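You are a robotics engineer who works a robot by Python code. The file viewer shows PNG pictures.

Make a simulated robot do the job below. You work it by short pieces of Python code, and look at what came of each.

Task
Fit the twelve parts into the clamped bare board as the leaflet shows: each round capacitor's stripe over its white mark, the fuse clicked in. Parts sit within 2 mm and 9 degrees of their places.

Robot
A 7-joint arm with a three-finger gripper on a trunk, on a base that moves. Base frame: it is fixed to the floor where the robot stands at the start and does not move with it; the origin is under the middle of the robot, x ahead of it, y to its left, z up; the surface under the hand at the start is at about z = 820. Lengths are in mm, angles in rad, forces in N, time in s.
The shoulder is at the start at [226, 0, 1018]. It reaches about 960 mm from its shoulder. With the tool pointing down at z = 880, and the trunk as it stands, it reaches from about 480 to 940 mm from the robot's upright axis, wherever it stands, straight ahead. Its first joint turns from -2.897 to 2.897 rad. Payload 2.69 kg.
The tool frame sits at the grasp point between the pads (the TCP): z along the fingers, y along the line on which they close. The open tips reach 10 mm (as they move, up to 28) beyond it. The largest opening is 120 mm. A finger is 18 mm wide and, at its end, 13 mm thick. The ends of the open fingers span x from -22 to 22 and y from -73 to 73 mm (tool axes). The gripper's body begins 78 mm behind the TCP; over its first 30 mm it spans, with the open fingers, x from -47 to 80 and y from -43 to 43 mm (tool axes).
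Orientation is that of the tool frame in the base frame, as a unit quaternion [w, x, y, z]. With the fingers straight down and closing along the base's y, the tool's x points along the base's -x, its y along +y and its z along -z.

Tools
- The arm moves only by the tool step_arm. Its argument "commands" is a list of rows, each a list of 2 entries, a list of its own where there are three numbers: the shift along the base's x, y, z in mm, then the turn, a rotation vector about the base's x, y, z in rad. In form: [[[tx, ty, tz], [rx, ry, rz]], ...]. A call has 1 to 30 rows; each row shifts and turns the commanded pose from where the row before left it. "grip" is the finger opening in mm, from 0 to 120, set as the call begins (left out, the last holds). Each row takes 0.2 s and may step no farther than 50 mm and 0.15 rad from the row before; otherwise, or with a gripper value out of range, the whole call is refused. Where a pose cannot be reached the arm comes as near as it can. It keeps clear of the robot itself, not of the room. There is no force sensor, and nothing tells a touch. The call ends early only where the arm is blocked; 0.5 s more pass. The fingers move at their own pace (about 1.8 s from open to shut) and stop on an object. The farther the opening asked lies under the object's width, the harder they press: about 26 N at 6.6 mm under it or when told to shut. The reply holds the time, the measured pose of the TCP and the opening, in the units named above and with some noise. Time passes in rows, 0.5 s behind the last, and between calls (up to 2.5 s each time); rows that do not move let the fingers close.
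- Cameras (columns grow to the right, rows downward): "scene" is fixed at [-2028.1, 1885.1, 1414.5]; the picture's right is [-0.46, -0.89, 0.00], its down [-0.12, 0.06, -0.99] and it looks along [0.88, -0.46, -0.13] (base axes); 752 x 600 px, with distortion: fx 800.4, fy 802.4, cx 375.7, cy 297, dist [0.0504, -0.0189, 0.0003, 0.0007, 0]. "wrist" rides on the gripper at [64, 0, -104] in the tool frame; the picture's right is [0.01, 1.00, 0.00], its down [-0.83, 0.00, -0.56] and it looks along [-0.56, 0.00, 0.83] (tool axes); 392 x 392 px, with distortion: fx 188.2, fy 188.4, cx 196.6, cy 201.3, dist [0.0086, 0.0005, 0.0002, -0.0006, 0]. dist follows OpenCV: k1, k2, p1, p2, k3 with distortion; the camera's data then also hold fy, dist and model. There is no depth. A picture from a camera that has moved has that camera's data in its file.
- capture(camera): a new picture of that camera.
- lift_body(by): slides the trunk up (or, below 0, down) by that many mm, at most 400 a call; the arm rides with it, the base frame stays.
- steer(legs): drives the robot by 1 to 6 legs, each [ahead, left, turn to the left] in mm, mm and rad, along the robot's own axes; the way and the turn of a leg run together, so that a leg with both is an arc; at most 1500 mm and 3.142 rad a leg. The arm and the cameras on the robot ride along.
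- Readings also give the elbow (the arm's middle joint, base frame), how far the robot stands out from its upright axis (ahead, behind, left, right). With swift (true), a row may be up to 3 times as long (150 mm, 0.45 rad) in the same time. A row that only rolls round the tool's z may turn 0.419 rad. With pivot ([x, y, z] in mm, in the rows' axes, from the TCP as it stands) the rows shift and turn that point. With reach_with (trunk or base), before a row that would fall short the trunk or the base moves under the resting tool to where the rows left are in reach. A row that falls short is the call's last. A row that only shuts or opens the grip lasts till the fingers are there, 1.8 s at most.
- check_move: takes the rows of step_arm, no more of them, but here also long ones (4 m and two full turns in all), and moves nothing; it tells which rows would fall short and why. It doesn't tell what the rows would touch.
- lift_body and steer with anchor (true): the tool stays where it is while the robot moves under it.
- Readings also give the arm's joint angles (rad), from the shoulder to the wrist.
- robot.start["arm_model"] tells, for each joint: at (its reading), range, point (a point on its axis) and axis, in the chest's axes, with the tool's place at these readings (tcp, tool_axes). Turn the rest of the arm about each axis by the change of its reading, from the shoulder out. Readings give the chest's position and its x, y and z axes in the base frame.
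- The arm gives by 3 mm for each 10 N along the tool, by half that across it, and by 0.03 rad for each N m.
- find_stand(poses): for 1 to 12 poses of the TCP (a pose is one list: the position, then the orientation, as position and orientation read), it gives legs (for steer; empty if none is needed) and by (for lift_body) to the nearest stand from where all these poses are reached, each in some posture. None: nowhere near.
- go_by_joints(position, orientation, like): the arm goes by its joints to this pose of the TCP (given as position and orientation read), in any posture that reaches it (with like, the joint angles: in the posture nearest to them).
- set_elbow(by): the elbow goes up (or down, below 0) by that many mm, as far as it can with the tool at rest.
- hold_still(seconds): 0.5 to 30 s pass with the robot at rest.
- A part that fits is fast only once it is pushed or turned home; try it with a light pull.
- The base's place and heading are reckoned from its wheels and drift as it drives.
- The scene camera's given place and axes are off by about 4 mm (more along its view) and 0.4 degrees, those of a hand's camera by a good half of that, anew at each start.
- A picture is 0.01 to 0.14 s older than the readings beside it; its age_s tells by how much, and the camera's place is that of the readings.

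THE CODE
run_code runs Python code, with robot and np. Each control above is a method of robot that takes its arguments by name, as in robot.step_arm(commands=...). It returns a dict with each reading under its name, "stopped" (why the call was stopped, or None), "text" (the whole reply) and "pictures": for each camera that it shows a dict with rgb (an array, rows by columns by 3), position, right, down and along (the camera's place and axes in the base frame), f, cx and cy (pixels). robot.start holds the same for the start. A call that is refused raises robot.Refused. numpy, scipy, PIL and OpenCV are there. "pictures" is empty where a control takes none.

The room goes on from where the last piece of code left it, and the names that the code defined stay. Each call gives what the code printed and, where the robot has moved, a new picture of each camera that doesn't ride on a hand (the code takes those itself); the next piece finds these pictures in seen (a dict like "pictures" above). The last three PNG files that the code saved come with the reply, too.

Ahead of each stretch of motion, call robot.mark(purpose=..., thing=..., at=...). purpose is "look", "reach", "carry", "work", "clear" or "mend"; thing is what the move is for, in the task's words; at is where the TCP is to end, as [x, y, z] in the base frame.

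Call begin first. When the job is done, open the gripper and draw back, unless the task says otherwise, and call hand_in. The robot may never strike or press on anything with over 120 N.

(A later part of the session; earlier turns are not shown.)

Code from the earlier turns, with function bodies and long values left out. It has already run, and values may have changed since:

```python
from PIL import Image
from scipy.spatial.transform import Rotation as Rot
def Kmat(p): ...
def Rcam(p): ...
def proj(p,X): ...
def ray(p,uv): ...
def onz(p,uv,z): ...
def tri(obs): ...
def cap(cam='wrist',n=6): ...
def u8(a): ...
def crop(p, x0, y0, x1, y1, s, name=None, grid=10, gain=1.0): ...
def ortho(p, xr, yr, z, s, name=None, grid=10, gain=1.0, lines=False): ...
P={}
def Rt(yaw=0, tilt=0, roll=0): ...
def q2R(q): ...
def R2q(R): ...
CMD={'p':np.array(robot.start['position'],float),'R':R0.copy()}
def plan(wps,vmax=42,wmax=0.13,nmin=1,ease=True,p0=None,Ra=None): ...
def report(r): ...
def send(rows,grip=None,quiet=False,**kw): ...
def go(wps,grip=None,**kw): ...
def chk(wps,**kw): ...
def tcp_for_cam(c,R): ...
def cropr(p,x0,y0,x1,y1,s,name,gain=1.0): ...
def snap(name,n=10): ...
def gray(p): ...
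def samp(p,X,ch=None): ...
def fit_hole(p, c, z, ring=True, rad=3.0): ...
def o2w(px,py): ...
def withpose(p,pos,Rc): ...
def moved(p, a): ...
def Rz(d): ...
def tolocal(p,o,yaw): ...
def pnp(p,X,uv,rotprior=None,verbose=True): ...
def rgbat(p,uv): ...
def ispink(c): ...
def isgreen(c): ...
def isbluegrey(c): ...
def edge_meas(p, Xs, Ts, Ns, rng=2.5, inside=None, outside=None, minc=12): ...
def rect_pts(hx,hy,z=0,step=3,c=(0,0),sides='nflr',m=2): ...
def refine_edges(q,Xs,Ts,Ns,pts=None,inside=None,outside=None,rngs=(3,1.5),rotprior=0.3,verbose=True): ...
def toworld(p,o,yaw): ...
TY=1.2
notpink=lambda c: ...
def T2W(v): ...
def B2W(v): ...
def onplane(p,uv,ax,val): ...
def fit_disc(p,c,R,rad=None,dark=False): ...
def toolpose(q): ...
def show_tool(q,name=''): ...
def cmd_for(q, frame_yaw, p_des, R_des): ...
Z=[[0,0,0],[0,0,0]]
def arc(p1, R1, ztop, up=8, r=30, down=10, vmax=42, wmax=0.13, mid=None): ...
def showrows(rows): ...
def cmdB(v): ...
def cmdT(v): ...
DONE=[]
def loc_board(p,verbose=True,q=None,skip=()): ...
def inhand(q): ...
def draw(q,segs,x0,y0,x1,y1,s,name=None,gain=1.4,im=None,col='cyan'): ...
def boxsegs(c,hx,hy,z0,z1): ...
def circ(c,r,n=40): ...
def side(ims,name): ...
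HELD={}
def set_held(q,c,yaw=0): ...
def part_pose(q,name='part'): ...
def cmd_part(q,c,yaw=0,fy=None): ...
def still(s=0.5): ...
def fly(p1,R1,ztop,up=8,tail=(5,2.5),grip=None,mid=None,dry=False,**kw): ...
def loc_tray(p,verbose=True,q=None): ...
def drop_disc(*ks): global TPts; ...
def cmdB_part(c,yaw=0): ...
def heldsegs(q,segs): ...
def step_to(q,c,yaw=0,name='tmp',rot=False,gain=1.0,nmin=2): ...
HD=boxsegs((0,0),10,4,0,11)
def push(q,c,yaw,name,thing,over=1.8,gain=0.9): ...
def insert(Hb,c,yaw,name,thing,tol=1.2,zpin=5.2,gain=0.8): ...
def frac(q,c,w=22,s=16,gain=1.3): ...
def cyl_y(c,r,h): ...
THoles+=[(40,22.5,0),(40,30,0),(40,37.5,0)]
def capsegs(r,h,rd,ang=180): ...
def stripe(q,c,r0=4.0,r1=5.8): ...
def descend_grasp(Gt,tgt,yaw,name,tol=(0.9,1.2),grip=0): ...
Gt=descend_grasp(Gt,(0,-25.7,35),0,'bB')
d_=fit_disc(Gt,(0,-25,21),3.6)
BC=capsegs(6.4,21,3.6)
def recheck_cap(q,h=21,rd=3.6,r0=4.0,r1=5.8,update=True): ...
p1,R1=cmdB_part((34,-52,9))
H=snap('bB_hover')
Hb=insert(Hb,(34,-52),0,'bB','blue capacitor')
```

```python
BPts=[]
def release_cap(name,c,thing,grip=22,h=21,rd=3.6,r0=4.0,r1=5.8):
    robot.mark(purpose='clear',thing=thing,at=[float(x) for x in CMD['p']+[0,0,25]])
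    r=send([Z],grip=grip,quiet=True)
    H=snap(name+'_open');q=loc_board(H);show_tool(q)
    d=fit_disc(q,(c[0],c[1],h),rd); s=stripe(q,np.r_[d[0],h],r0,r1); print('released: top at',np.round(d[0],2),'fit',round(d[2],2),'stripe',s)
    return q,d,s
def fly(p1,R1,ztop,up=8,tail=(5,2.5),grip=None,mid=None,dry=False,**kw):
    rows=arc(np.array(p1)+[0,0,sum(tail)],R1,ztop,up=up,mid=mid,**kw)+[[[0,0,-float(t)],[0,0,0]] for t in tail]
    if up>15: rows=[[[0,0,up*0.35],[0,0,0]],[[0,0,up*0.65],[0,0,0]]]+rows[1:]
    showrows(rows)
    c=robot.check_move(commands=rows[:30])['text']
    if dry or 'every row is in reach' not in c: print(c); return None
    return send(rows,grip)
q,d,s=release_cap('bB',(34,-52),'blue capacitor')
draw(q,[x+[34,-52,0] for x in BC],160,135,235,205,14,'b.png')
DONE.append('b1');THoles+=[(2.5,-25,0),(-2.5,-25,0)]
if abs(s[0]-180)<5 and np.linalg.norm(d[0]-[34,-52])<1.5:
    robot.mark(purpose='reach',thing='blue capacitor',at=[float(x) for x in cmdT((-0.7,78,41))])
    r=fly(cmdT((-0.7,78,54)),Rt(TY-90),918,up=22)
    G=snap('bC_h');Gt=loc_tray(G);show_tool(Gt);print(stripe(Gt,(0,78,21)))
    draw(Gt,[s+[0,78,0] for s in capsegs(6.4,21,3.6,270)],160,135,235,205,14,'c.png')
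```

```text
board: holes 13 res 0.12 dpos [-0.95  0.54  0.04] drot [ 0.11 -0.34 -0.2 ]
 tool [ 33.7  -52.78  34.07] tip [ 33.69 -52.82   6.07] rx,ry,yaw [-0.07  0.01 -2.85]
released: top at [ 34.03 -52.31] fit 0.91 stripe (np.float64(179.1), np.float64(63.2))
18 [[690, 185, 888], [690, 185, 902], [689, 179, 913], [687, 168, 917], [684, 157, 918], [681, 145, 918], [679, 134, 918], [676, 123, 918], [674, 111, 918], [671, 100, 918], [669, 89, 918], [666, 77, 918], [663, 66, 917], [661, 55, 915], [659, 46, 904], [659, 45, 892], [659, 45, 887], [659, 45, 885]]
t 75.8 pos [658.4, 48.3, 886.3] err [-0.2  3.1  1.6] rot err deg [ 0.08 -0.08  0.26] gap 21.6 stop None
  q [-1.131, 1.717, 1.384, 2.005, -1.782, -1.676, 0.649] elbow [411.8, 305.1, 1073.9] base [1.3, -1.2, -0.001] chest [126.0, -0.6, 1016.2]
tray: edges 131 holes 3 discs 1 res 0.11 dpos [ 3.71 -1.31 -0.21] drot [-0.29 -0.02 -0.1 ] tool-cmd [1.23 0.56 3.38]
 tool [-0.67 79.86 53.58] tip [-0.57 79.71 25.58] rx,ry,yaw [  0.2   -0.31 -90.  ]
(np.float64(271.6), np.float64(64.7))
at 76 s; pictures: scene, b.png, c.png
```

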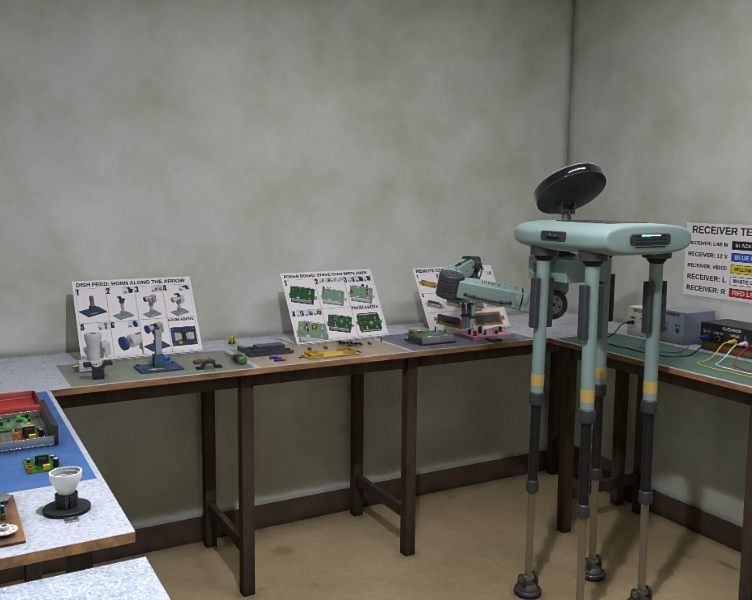

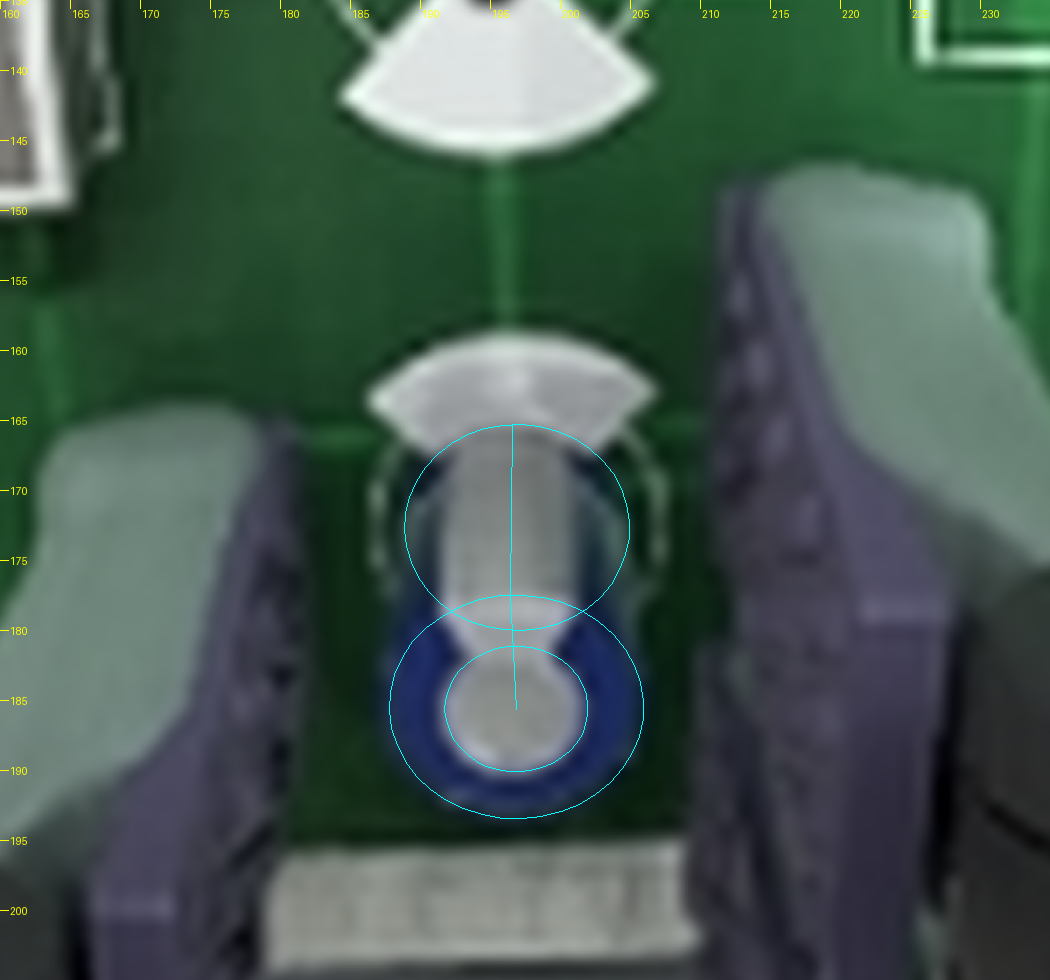

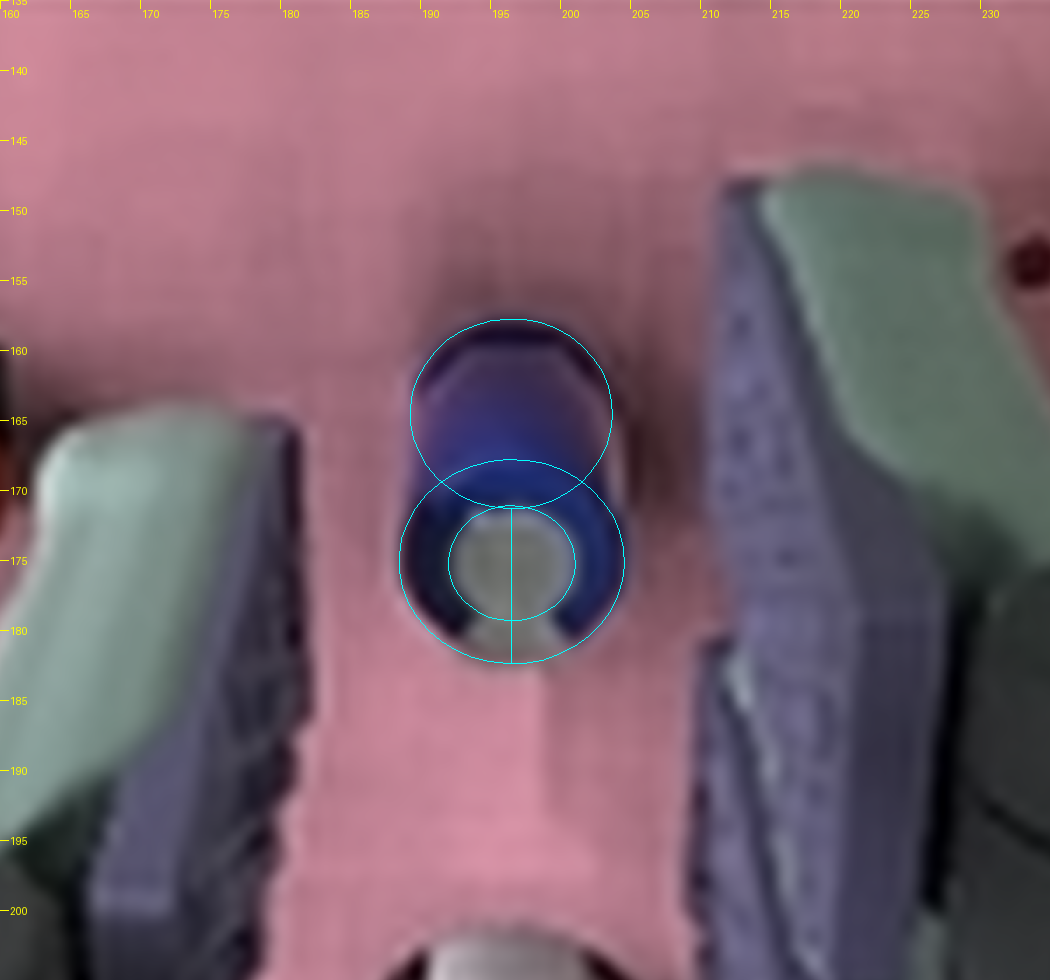

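```python
drop_disc('blueC')
Gt=descend_grasp(Gt,(-0.7,78,40.6),-90,'bC')
d_=fit_disc(Gt,(0,78,21),3.6);s_=stripe(Gt,np.r_[d_[0],21]);print(d_,s_)
draw(Gt,[s+np.r_[d_[0],0] for s in capsegs(6.4,21,3.6,s_[0])],170,150,225,205,18,'c.png')
```

```text
tray: edges 78 holes 3 discs 1 res 0.07 dpos [ 3.58 -1.51  1.33] drot [ 0.    0.3  -0.18] tool-cmd [ 2.74 -0.58  3.45]
pre tool [ 0.81 76.86 40.67] tip [ 0.57 76.99 12.67] rx,ry,yaw [ -0.49   0.28 -90.61]
trim [-1.29  0.98  0.  ]
t 77.1 pos [658.0, 47.0, 872.7] err [0.7 2.6 1.5] rot err deg [-0.07  0.21 -0.39] gap 12.0 stop None
  q [-1.124, 1.709, 1.419, 2.011, -1.765, -1.655, 0.651] elbow [408.9, 305.4, 1074.2] base [1.3, -1.2, -0.001] chest [126.3, -0.0, 1018.1]
tray: edges 72 holes 4 discs 1 res 0.04 dpos [ 2.2  -0.87  0.1 ] drot [-0.38 -0.01 -0.04] tool-cmd [ 2.76 -0.61  3.46]
grip tool [-0.45 77.84 40.18] tip [-0.53 77.74 12.18] rx,ry,yaw [ -0.17  -0.2  -90.4 ]
(array([ 0.52483422, 77.95192577]), array([197.20076294, 181.0879614 ]), np.float64(0.7742431843068484), np.float64(3.8301453396436793)) (np.float64(267.0), np.float64(58.9))
at 77 s; pictures: scene, c.png
```

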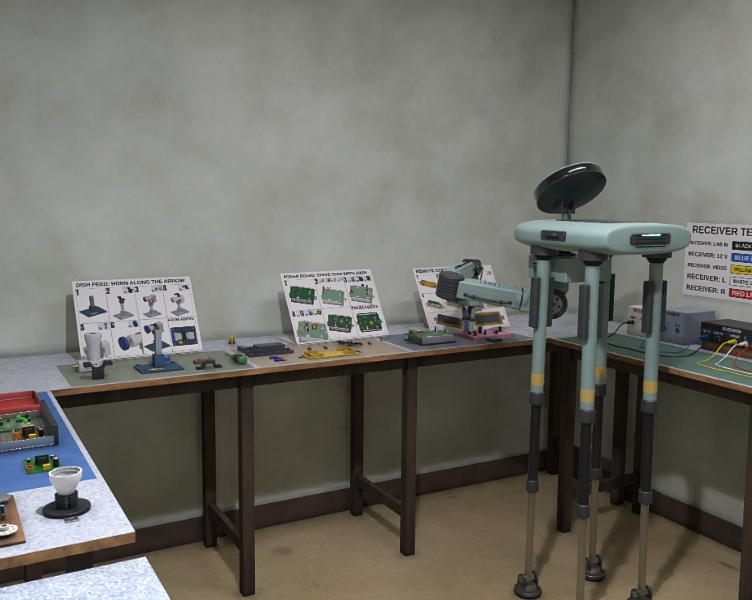

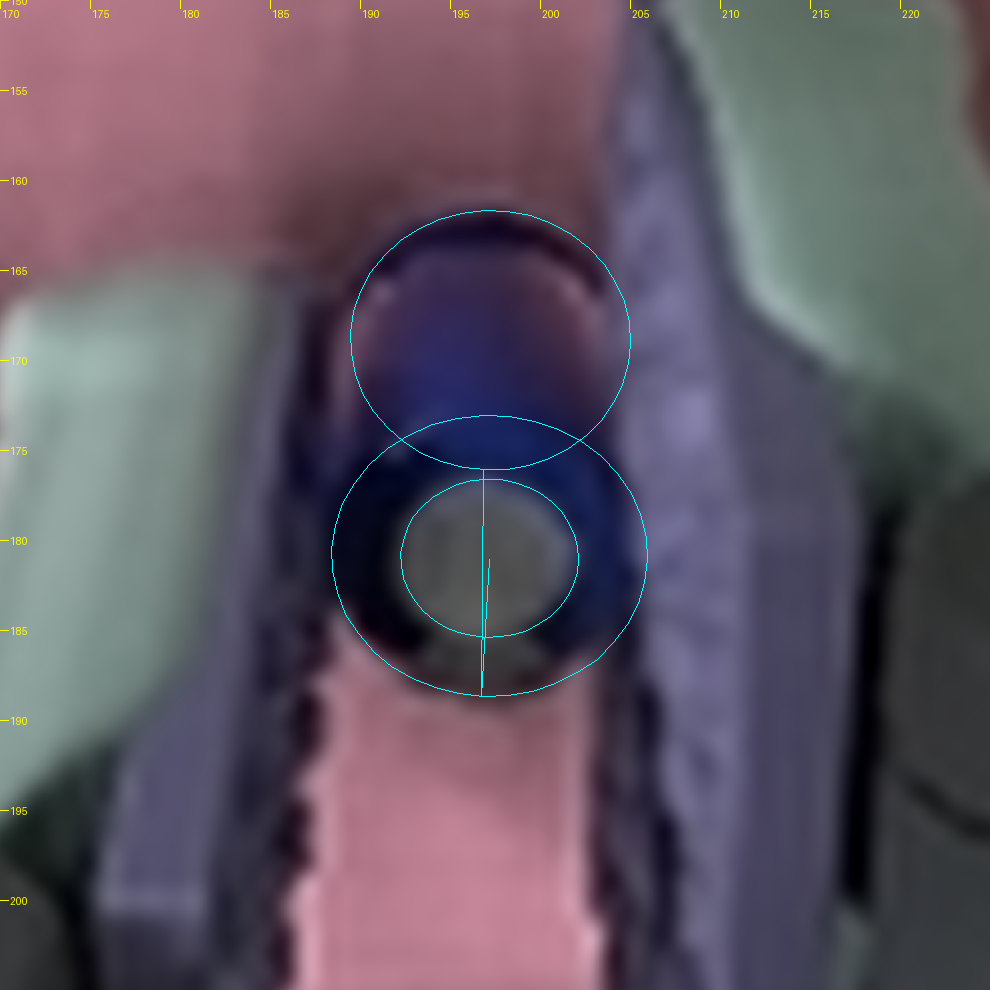

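```python
print(stripe(Gt,(0.2,77.95,21)))
set_held(Gt,(0.2,77.95,0),90.0)
OFFB=np.array([0.6,0.5,4.4])
p1,R1=cmdB_part((1,-52,10),180)
robot.mark(purpose='carry',thing='blue capacitor',at=[float(x) for x in p1-[0,0,10]])
r=fly(p1,R1,920,up=9)
H=snap('bC_hover');Hb=loc_board(H);c,Rp=part_pose(Hb);recheck_cap(Hb)
draw(Hb,heldsegs(Hb,BC),160,135,235,215,14,'b.png')
```

```text
(np.float64(270.3), np.float64(58.7))
held [ 0.26  0.77 40.17]
18 [[657, 44, 880], [657, 44, 900], [657, 54, 917], [657, 65, 919], [657, 75, 920], [657, 86, 920], [657, 97, 920], [657, 108, 920], [657, 119, 920], [657, 130, 920], [657, 140, 920], [657, 151, 920], [657, 162, 919], [657, 173, 917], [657, 182, 912], [657, 184, 904], [657, 184, 899], [657, 184, 897]]
t 81.2 pos [656.8, 185.0, 898.3] err [-0.4  0.5  1.7] rot err deg [ 0.06  0.2  -0.43] gap 11.4 stop None
  q [-1.377, 1.84, 1.468, 1.871, -1.861, -1.585, -0.517] elbow [329.1, 329.6, 1118.0] base [1.3, -1.2, -0.001] chest [126.3, -0.0, 1018.2]
board: holes 14 res 0.05 dpos [-0.25 -0.64  0.49] drot [ 0.02 -0.29 -0.18]
part [  1.63 -52.85   9.57] rx,ry,yaw [-1.2000e-01  8.0000e-02  1.7939e+02] | tool-cmd [ 1.17 -0.44  3.97]
in hand: top shift [0.38 0.  ] fit 0.68 stripe (np.float64(2.1), np.float64(68.7)) model 359.4
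at 81 s; pictures: scene, b.png
```

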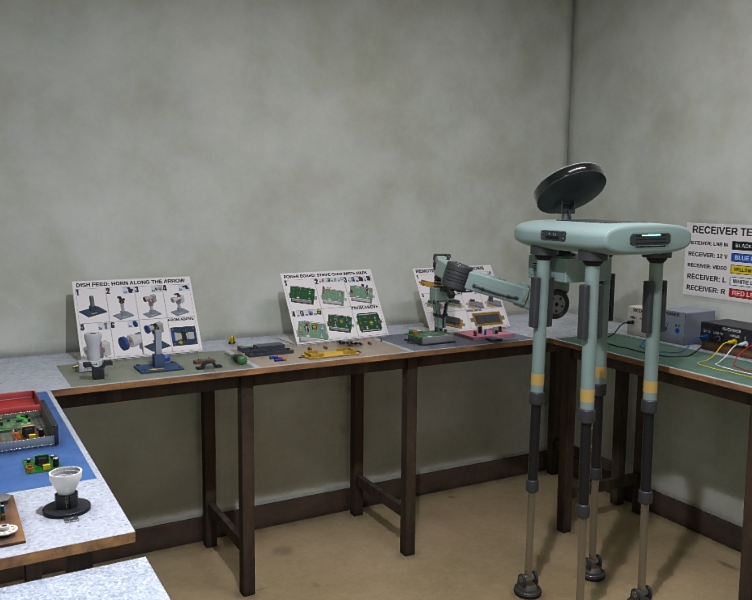

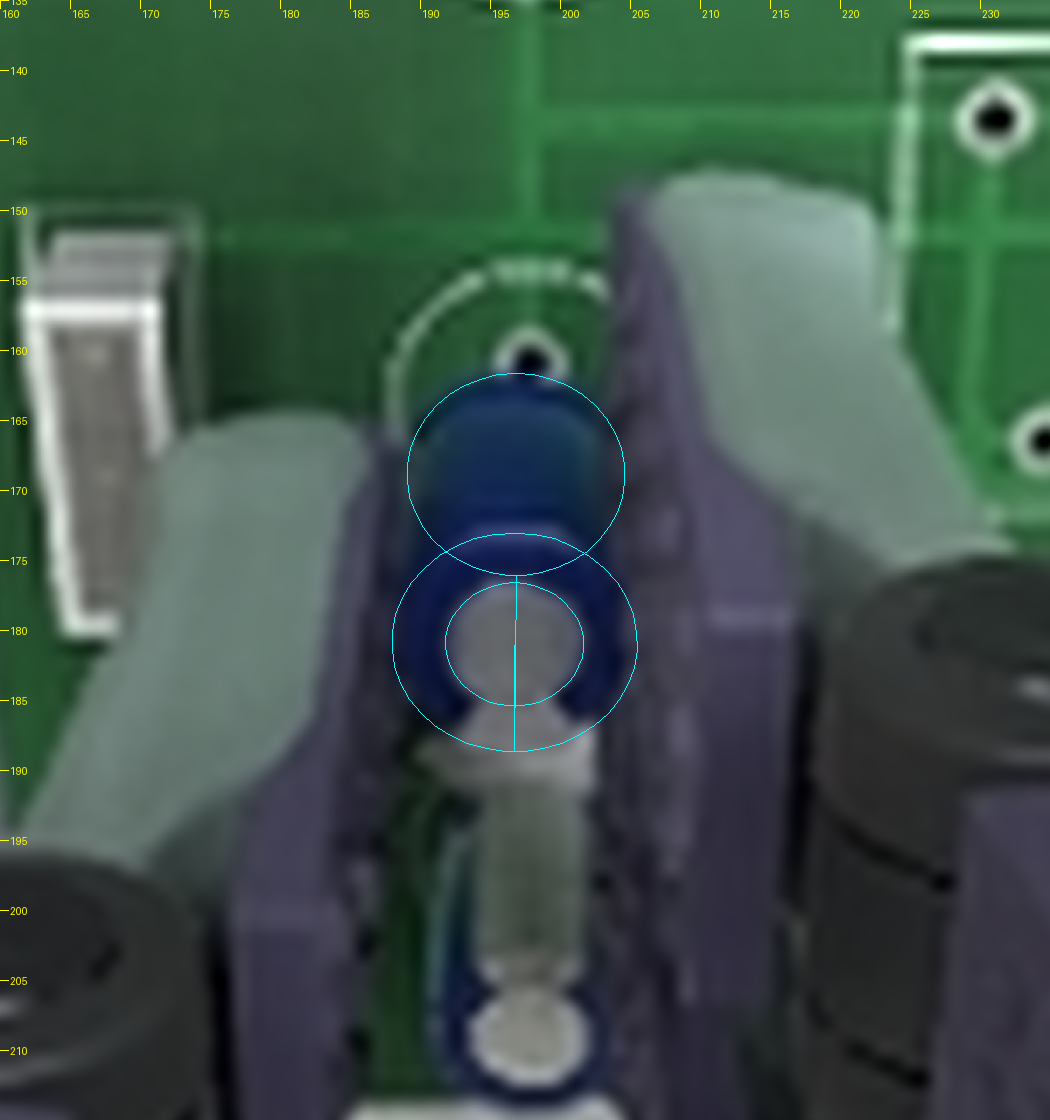

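```python
def insert(Hb,c,yaw,name,thing,tol=1.2,zpin=5.2,gain=0.8,over=1.4):
    Hb=step_to(Hb,(c[0],c[1],zpin),yaw,name=name+'_h2',gain=gain,rot=True)
    p,R=toolpose(Hb); e=(p+R@HELD['p'])[:2]-c
    if np.abs(e).max()>tol: print('not lined up',e); return Hb
    return push(Hb,c,yaw,name+'_h3',thing,over=over,gain=0.8)
Hb=insert(Hb,(1,-52),180,'bC','blue capacitor',over=1.0);recheck_cap(Hb)
draw(Hb,heldsegs(Hb,BC),160,135,235,215,14,'b.png')
```

```text
board: holes 14 res 0.06 dpos [-0.47 -1.    0.3 ] drot [ 0.17 -0.16 -0.13]
part [  1.03 -51.36   4.64] rx,ry,yaw [-1.2000e-01  4.0000e-02 -1.7968e+02] | tool-cmd [1.06 0.31 3.41]
board: holes 11 res 0.05 dpos [-0.88 -0.58  0.95] drot [ 0.14 -0.45 -0.17]
part [  0.52 -52.19   0.19] rx,ry,yaw [  -0.23    0.21 -179.63] | tool-cmd [ 0.44 -0.16  4.59]
in hand: top shift [0.36 0.04] fit 0.7 stripe (np.float64(2.3), np.float64(66.2)) model 0.4
at 83 s; pictures: scene, b.png
```

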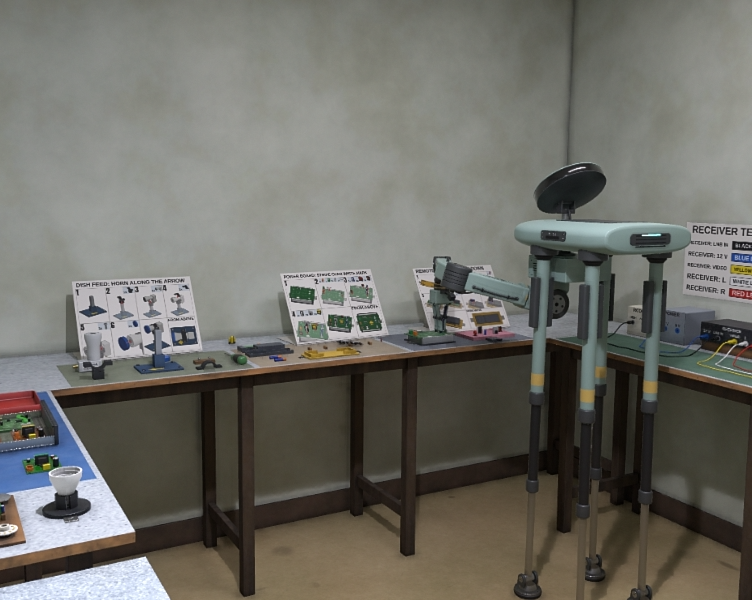

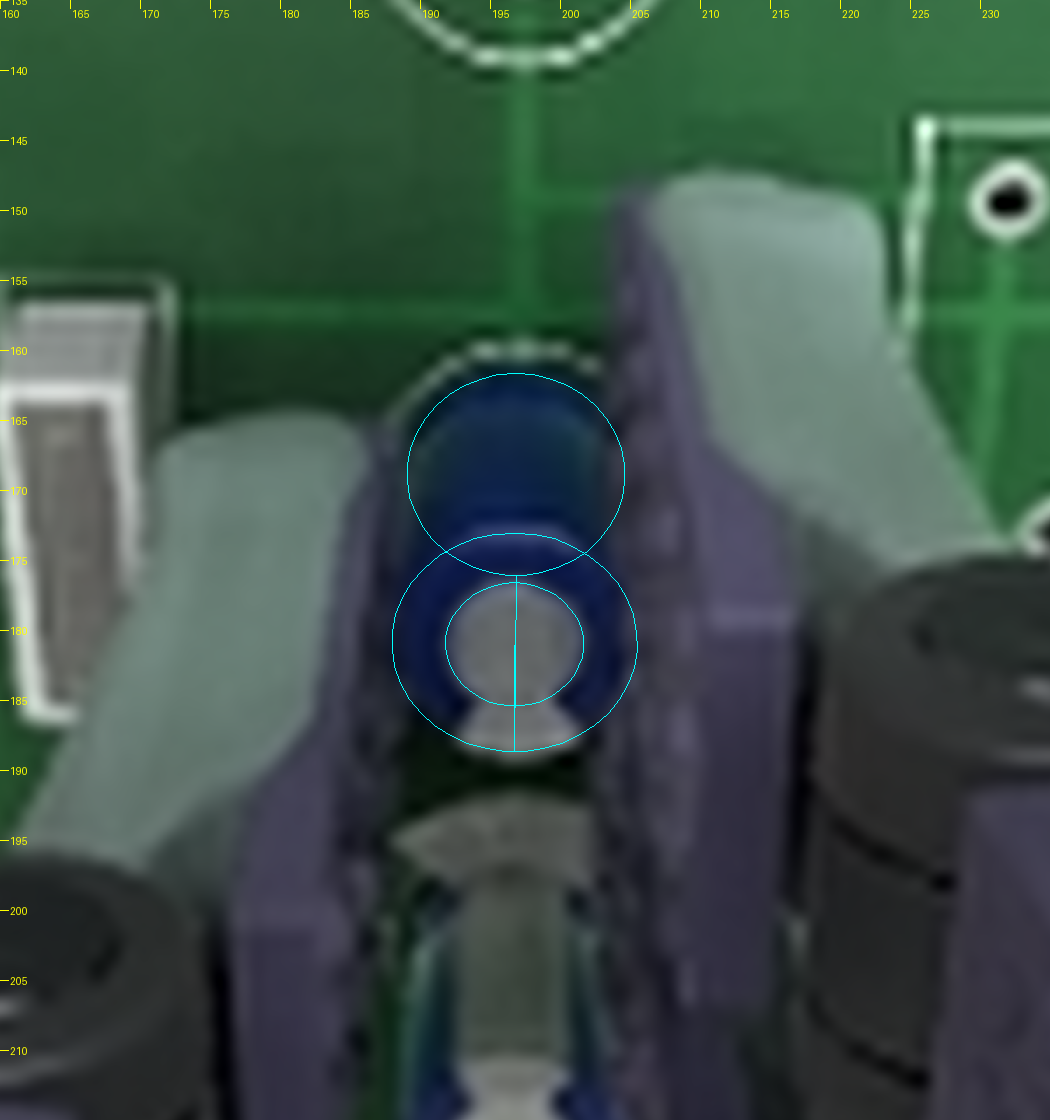

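```python
def release_cap(name,c,thing,grip=22,h=21,rd=3.6,r0=4.0,r1=5.8,dz=1.0):
    robot.mark(purpose='clear',thing=thing,at=[float(x) for x in CMD['p']+[0,0,25]])
    r=send([[[0,0,dz],[0,0,0]],Z,Z],grip=grip,quiet=True); print('gap',r['finger_gap'])
    H=snap(name+'_open');q=loc_board(H);show_tool(q)
    d=fit_disc(q,(c[0],c[1],h),rd); s=stripe(q,np.r_[d[0],h],r0,r1); print('released: top at',np.round(d[0],2),'fit',round(d[2],2),'stripe',s)
    return q,d,s
q,d,s=release_cap('bC',(1,-52),'blue capacitor',grip=20,dz=1.2)
draw(q,[x+[1,-52,0] for x in capsegs(6.4,21,3.6,0)]+[x+[0,-77,0] for x in HD],150,135,235,215,14,'b.png')
DONE.append('b2');THoles+=[(0,75.5,0),(0,80.5,0)]
if abs((s[0]+180)%360-180)<5 and np.linalg.norm(d[0]-[1,-52])<1.5:
    OFFT=np.array([1.8,-0.6,3.5])
    robot.mark(purpose='reach',thing='blue capacitor',at=[float(x) for x in cmdT((-40.7,30,36))])
    r=fly(cmdT((-40.7,30,57)),Rt(TY-90),920,up=18,tail=(6,3))
    G=snap('bA_h');Gt=loc_tray(G);show_tool(Gt);print(stripe(Gt,(-40,30,21)))
    draw(Gt,[s+[-40,30,0] for s in capsegs(6.4,21,3.6,90)],150,135,260,205,12,'c.png')
```

```text
gap 19.6
board: holes 12 res 0.08 dpos [ 0.88 -1.45  1.24] drot [ 0.13 -0.27 -0.14]
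 tool [  1.11 -52.09  39.98] tip [  1.23 -52.06  11.98] rx,ry,yaw [ 0.05 -0.26 -0.05]
released: top at [  0.4  -52.29] fit 0.94 stripe (np.float64(1.2), np.float64(61.7))
18 [[657, 185, 894], [657, 185, 906], [655, 178, 916], [652, 162, 920], [649, 147, 920], [646, 132, 920], [643, 116, 920], [640, 101, 920], [637, 86, 920], [634, 70, 920], [631, 55, 920], [628, 40, 920], [625, 24, 920], [622, 9, 918], [619, -3, 909], [619, -4, 897], [619, -4, 891], [619, -4, 888]]
t 87.4 pos [619.0, -1.5, 889.9] err [-0.1  2.8  1.9] rot err deg [ 0.08  0.08 -0.23] gap 19.6 stop None
  q [-1.093, 1.745, 1.356, 2.143, -1.834, -1.653, 0.473] elbow [419.2, 298.3, 1086.2] base [1.3, -1.2, -0.001] chest [125.1, 1.0, 1017.3]
tray: edges 92 holes 7 discs 0 res 0.08 dpos [ 1.84 -1.19  0.84] drot [-0.1  -0.06 -0.07] tool-cmd [0.43 0.13 4.01]
 tool [-42.07  30.73  57.51] tip [-42.03  30.67  29.51] rx,ry,yaw [ 7.000e-02 -1.100e-01 -9.032e+01]
(np.float64(88.6), np.float64(61.9))
at 87 s; pictures: scene, b.png, c.png
```

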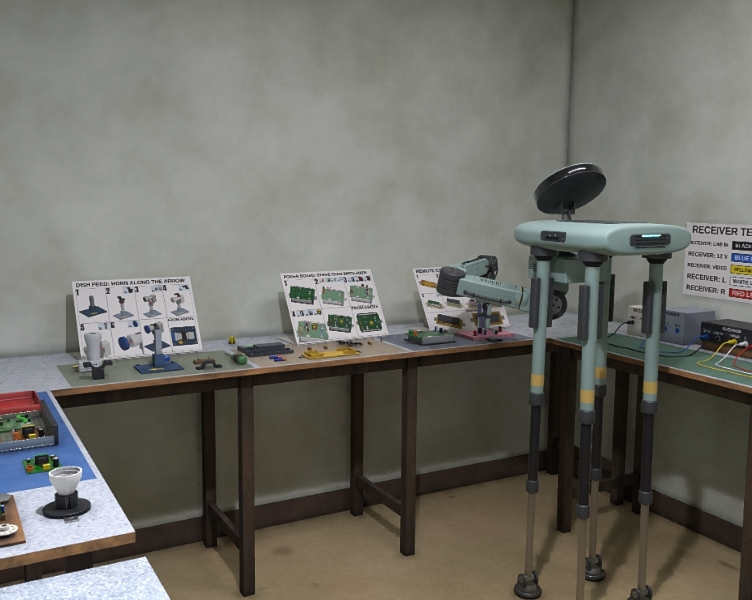

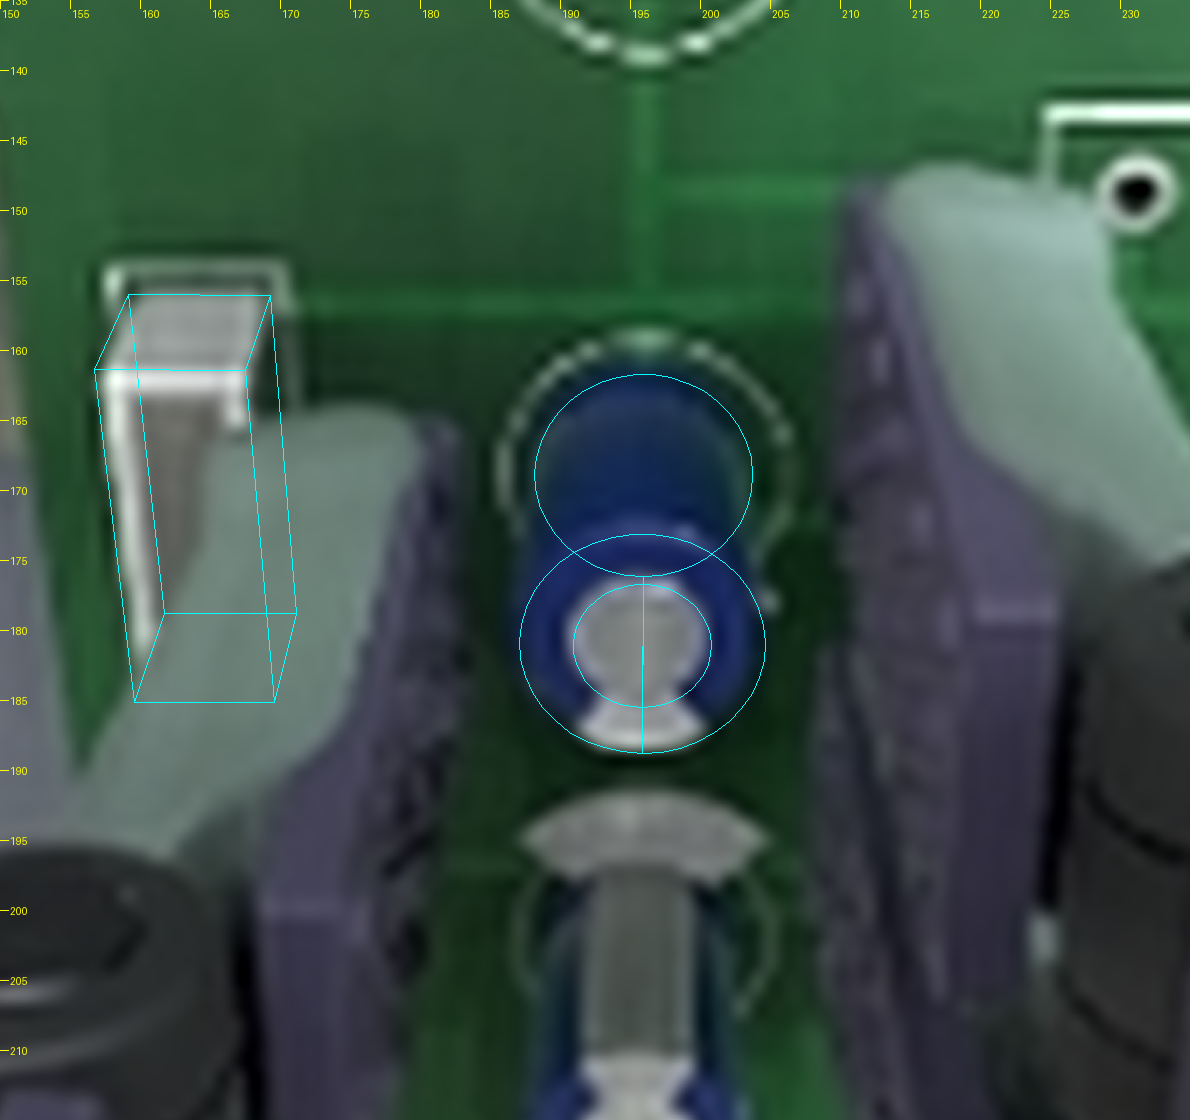

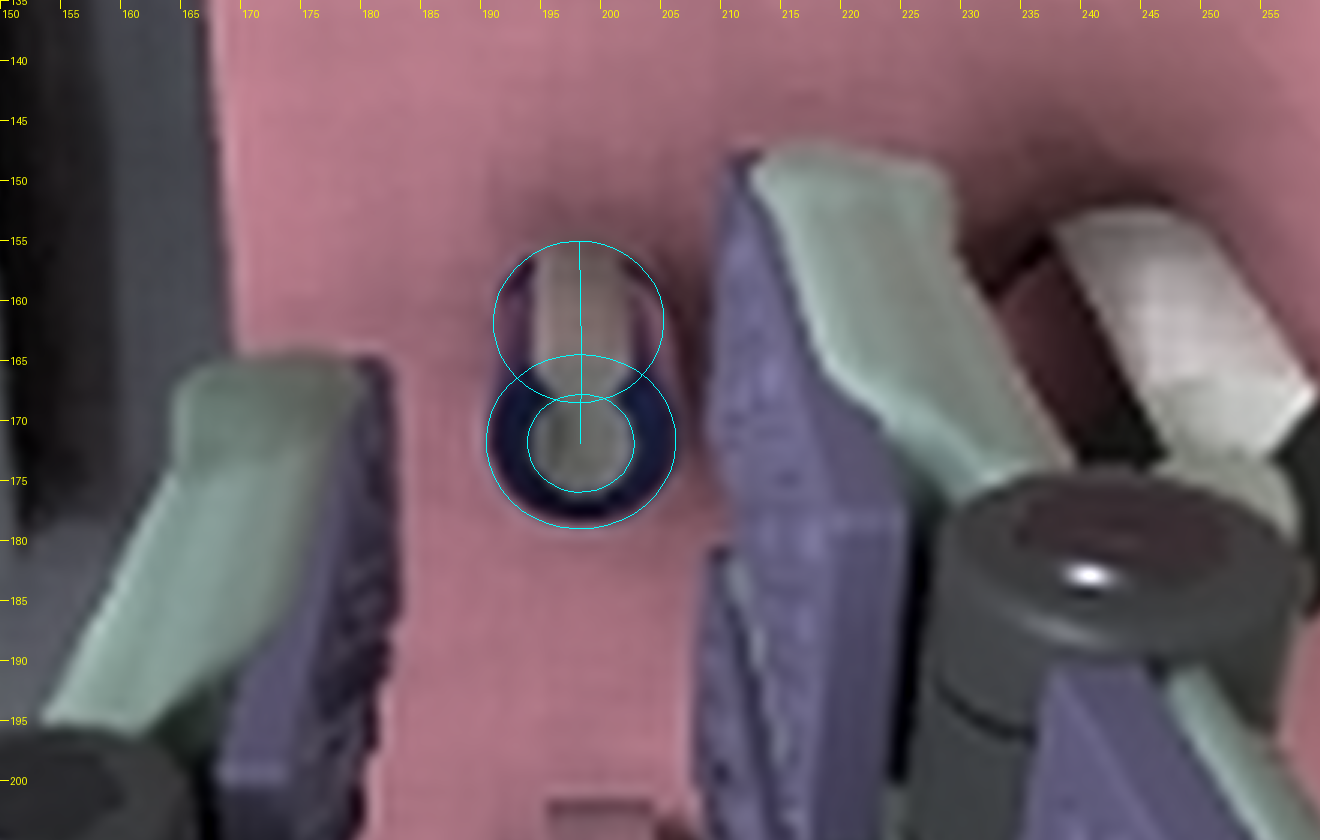

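```python
drop_disc('blueA')
Gt=descend_grasp(Gt,(-40.8,30.05,36),-90,'bA')
p,R=toolpose(Gt); guess=p+R@np.array([0.15,0.7,p[2]-21]);print(guess)
d_=fit_disc(Gt,guess,3.6);s_=stripe(Gt,np.r_[d_[0],21]);print(d_,s_,stripe(Gt,guess))
draw(Gt,[s+np.r_[d_[0],0] for s in capsegs(6.4,21,3.6,s_[0])],170,150,225,205,18,'c.png')
```

```text
tray: edges 95 holes 6 discs 0 res 0.06 dpos [ 2.73 -2.51  0.7 ] drot [-0.05  0.12 -0.13] tool-cmd [ 1.45 -0.04  4.22]
pre tool [-39.78  29.89  36.21] tip [-39.86  29.86   8.21] rx,ry,yaw [-1.700e-01 -5.000e-02 -8.985e+01]
t 89.3 pos [620.4, -2.7, 868.5] err [0.1 2.2 2. ] rot err deg [-0.12  0.09 -0.06] gap 11.8 stop None
  q [-1.087, 1.716, 1.401, 2.15, -1.787, -1.634, 0.461] elbow [425.7, 299.2, 1073.6] base [1.3, -1.2, -0.001] chest [125.1, 1.0, 1017.3]
tray: edges 93 holes 5 discs 0 res 0.1 dpos [ 2.46 -2.58  0.5 ] drot [ 0.02  0.13 -0.03] tool-cmd [ 1.71 -0.18  4.03]
grip tool [-39.52  29.74  36.02] tip [-39.61  29.75   8.02] rx,ry,yaw [-1.700e-01  2.000e-02 -8.974e+01]
[-38.86894433  29.89901551  20.99808354]
(array([-38.55027353,  30.11138171]), array([197.19583174, 183.60155283]), np.float64(0.8931991887740489), np.float64(3.805889988516755)) (np.float64(93.3), np.float64(62.2)) (np.float64(90.2), np.float64(59.7))
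at 89 s; pictures: scene, c.png
```

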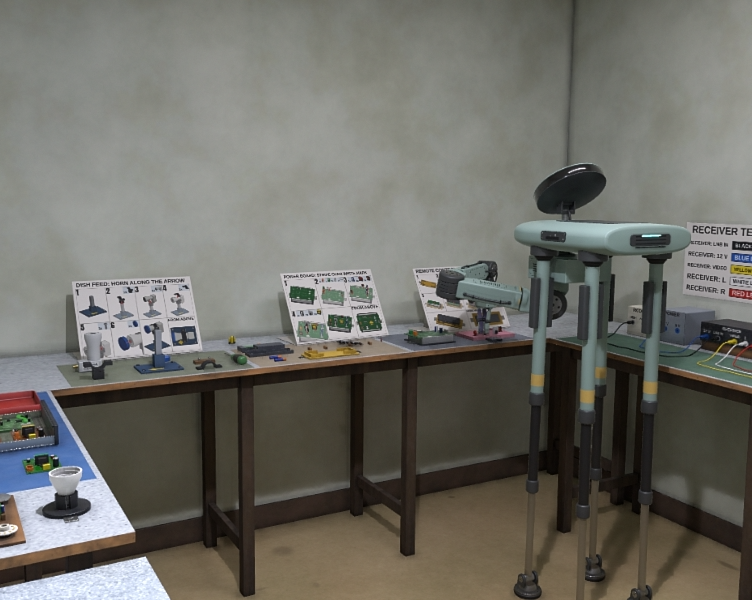

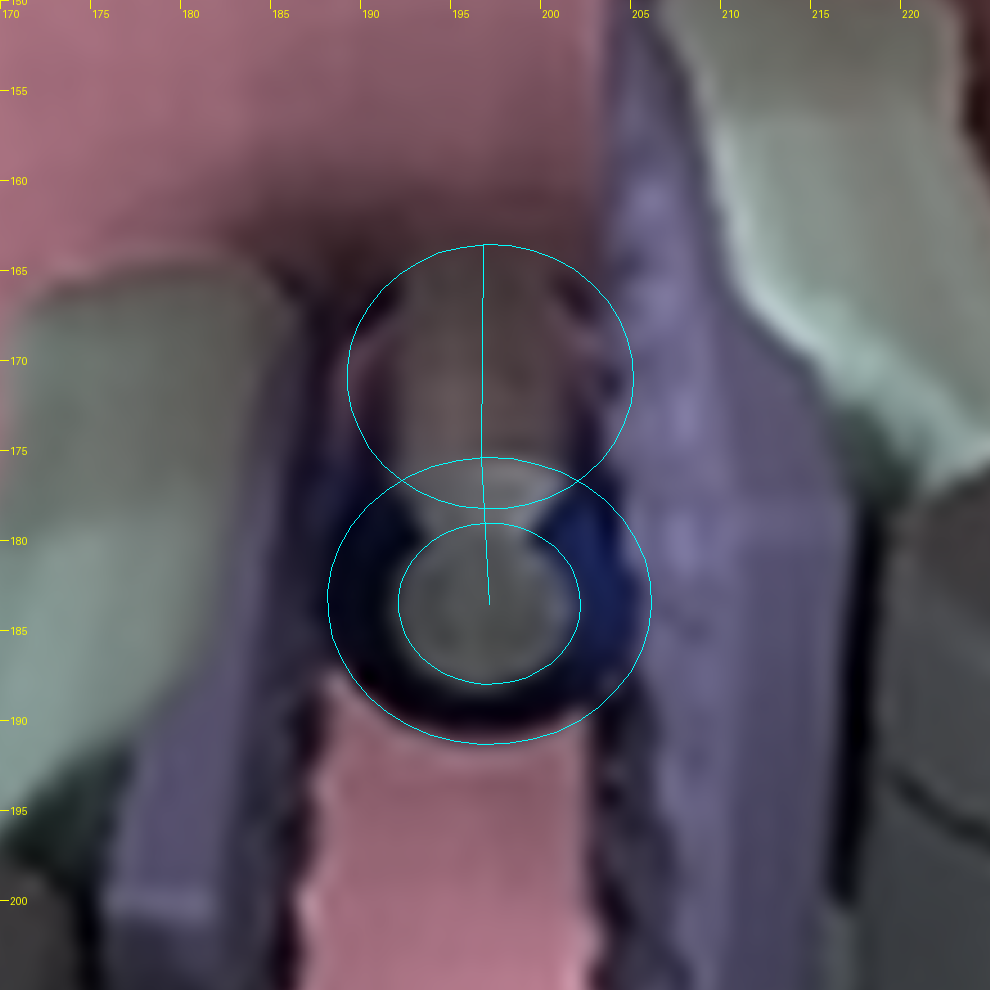

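```python
set_held(Gt,(-38.85,29.95,0),-89.3)
OFFB=np.array([0.7,0.1,4.0])
p1,R1=cmdB_part((-32,-52,10),0)
robot.mark(purpose='carry',thing='blue capacitor',at=[float(x) for x in p1-[0,0,10]])
r=fly(p1,R1,920,up=10)
H=snap('bA_hover');Hb=loc_board(H);c,Rp=part_pose(Hb);recheck_cap(Hb)
draw(Hb,heldsegs(Hb,BC),160,135,235,215,14,'b.png')
```

```text
held [ 0.19  0.78 36.02]
18 [[620, -5, 876], [620, -5, 896], [621, 6, 917], [621, 21, 920], [621, 36, 920], [621, 51, 920], [622, 66, 920], [622, 81, 920], [622, 96, 920], [623, 111, 920], [623, 125, 920], [623, 140, 920], [624, 155, 920], [624, 170, 918], [624, 182, 912], [624, 184, 900], [624, 184, 895], [624, 184, 893]]
t 93.2 pos [622.5, 184.3, 894.7] err [-1.7  0.1  1.9] rot err deg [ 0.05 -0.14 -0.39] gap 11.8 stop None
  q [-1.47, 1.838, 1.443, 1.991, -1.866, -1.573, -0.545] elbow [294.6, 339.8, 1117.9] base [1.3, -1.2, -0.001] chest [125.4, -0.2, 1019.2]
board: holes 7 res 0.07 dpos [-0.9  -0.36  1.35] drot [-0.01 -0.31 -0.14]
part [-33.49 -52.27   9.67] rx,ry,yaw [ 0.17 -0.47 -0.54] | tool-cmd [-1.09 -0.28  3.67]
in hand: top shift [ 0.06 -0.06] fit 0.97 stripe (np.float64(180.3), np.float64(61.9)) model 179.5
at 93 s; pictures: scene, b.png
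```

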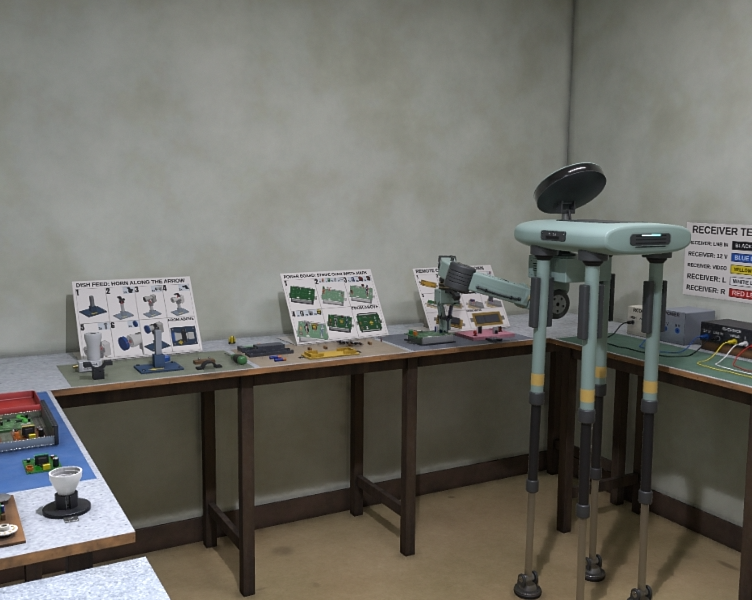

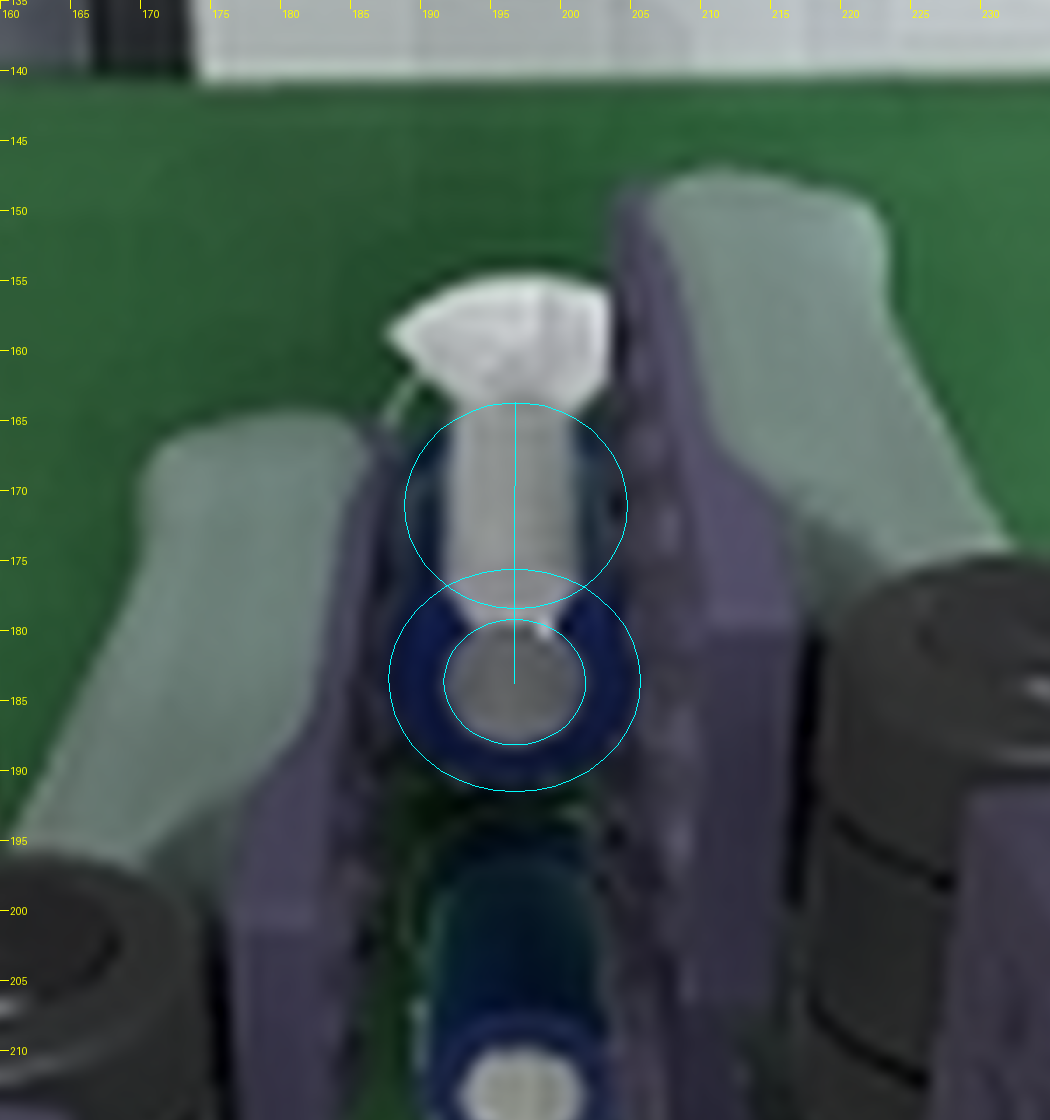

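```python
Hb=insert(Hb,(-32,-52),0,'bA','blue capacitor',over=1.2);recheck_cap(Hb)
draw(Hb,heldsegs(Hb,BC),160,135,235,215,14,'b.png')
```

```text
board: holes 7 res 0.04 dpos [-1.53  0.7  -0.69] drot [-0.05 -0.45 -0.28]
part [-31.9  -51.86   5.1 ] rx,ry,yaw [-0.13  0.1  -0.14] | tool-cmd [-0.57  0.01  3.57]
board: holes 10 res 0.06 dpos [0.67 0.36 0.77] drot [ 0.05 -0.18 -0.2 ]
part [-31.24 -51.98  -0.64] rx,ry,yaw [-0.04  0.28  0.03] | tool-cmd [0.34 0.02 4.13]
in hand: top shift [ 0.07 -0.03] fit 0.97 stripe (np.float64(181.4), np.float64(62.4)) model 180.0
at 95 s; pictures: scene, b.png
```

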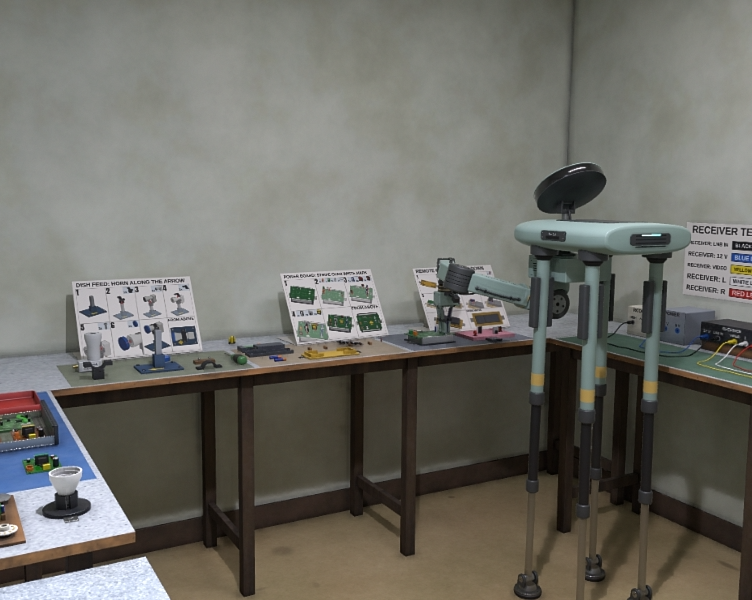

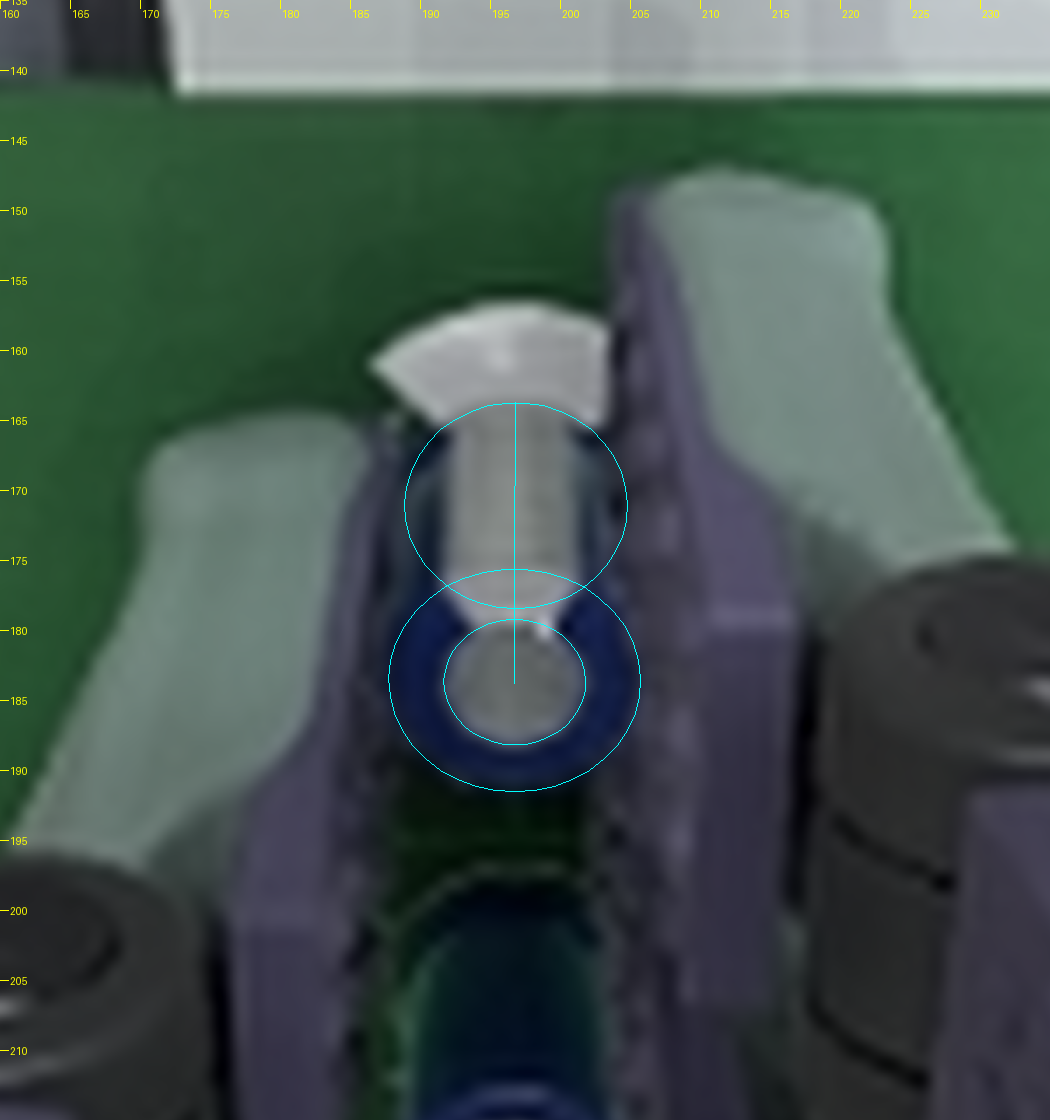

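```python
q,d,s=release_cap('bA',(-32,-52),'blue capacitor',grip=21,dz=0.6)
DONE.append('b3');THoles+=[(-40,27.5,0),(-40,32.5,0)]
TV={k:loc_tray(P[k],verbose=False) for k in ['T1','T2','te_h','hd_h','fu_h','bB_h','bC_h','bA_h','bB_pre','bA_pre']}
def circ_xz(c,r,n=40): a=np.linspace(0,2*np.pi,n); return np.array(c,float)+np.c_[r*np.cos(a),0*a,r*np.sin(a)]
def views(segs,c,keys,w=26,s=8,name='a.png',src=None):
    ims=[]
    for k in keys:
        q=(src or TV)[k]; u=proj(q,c)[0]; x0,y0=int(u[0]-w),int(u[1]-w)
        ims.append(draw(q,segs,x0,y0,x0+2*w,y0+2*w,s))
    n=3;W=ims[0].size[0];o=Image.new('RGB',(W*min(n,len(ims)),W*((len(ims)+n-1)//n)))
    for i,im in enumerate(ims): o.paste(im,((i%n)*W,(i//n)*W))
    o.save(name)
TOR=boxsegs((0,0),8,4.5,0,2)+[circ_xz((0,0,12),10),circ_xz((0,4.3,12),6),circ_xz((0,-4.3,12),6)]
views([s+[-40,78,0] for s in TOR],(-40,78,10),['T1','T2','hd_h','bB_h','bC_h','bA_h'],s=10)
CM=boxsegs((0,0),8,9,0,2)+boxsegs((0,0),2.5,9,2,20)
views([s+[0,-75,0] for s in CM],(0,-75,10),['T1','T2','te_h','fu_h','bB_h','bB_pre'],s=10,name='b.png')
HS=boxsegs((0,0),1.2,12,0,25)+boxsegs((4.6,0),3.4,12,0,25)
views([s+[-40,-25,0] for s in HS],(-38,-25,12),['T1','T2','te_h','hd_h','bB_h','bA_h'],s=10,name='c.png')
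```

```text
gap 21.2
board: holes 9 res 0.04 dpos [-0.38  0.76  0.37] drot [ 0.01 -0.27 -0.24]
 tool [-30.81 -52.55  34.38] tip [-30.95 -52.67   6.38] rx,ry,yaw [-0.26  0.3  -0.42]
released: top at [-31.53 -52.1 ] fit 0.97 stripe (np.float64(180.7), np.float64(61.3))
at 96 s; pictures: scene, a.png, b.png, c.png
```

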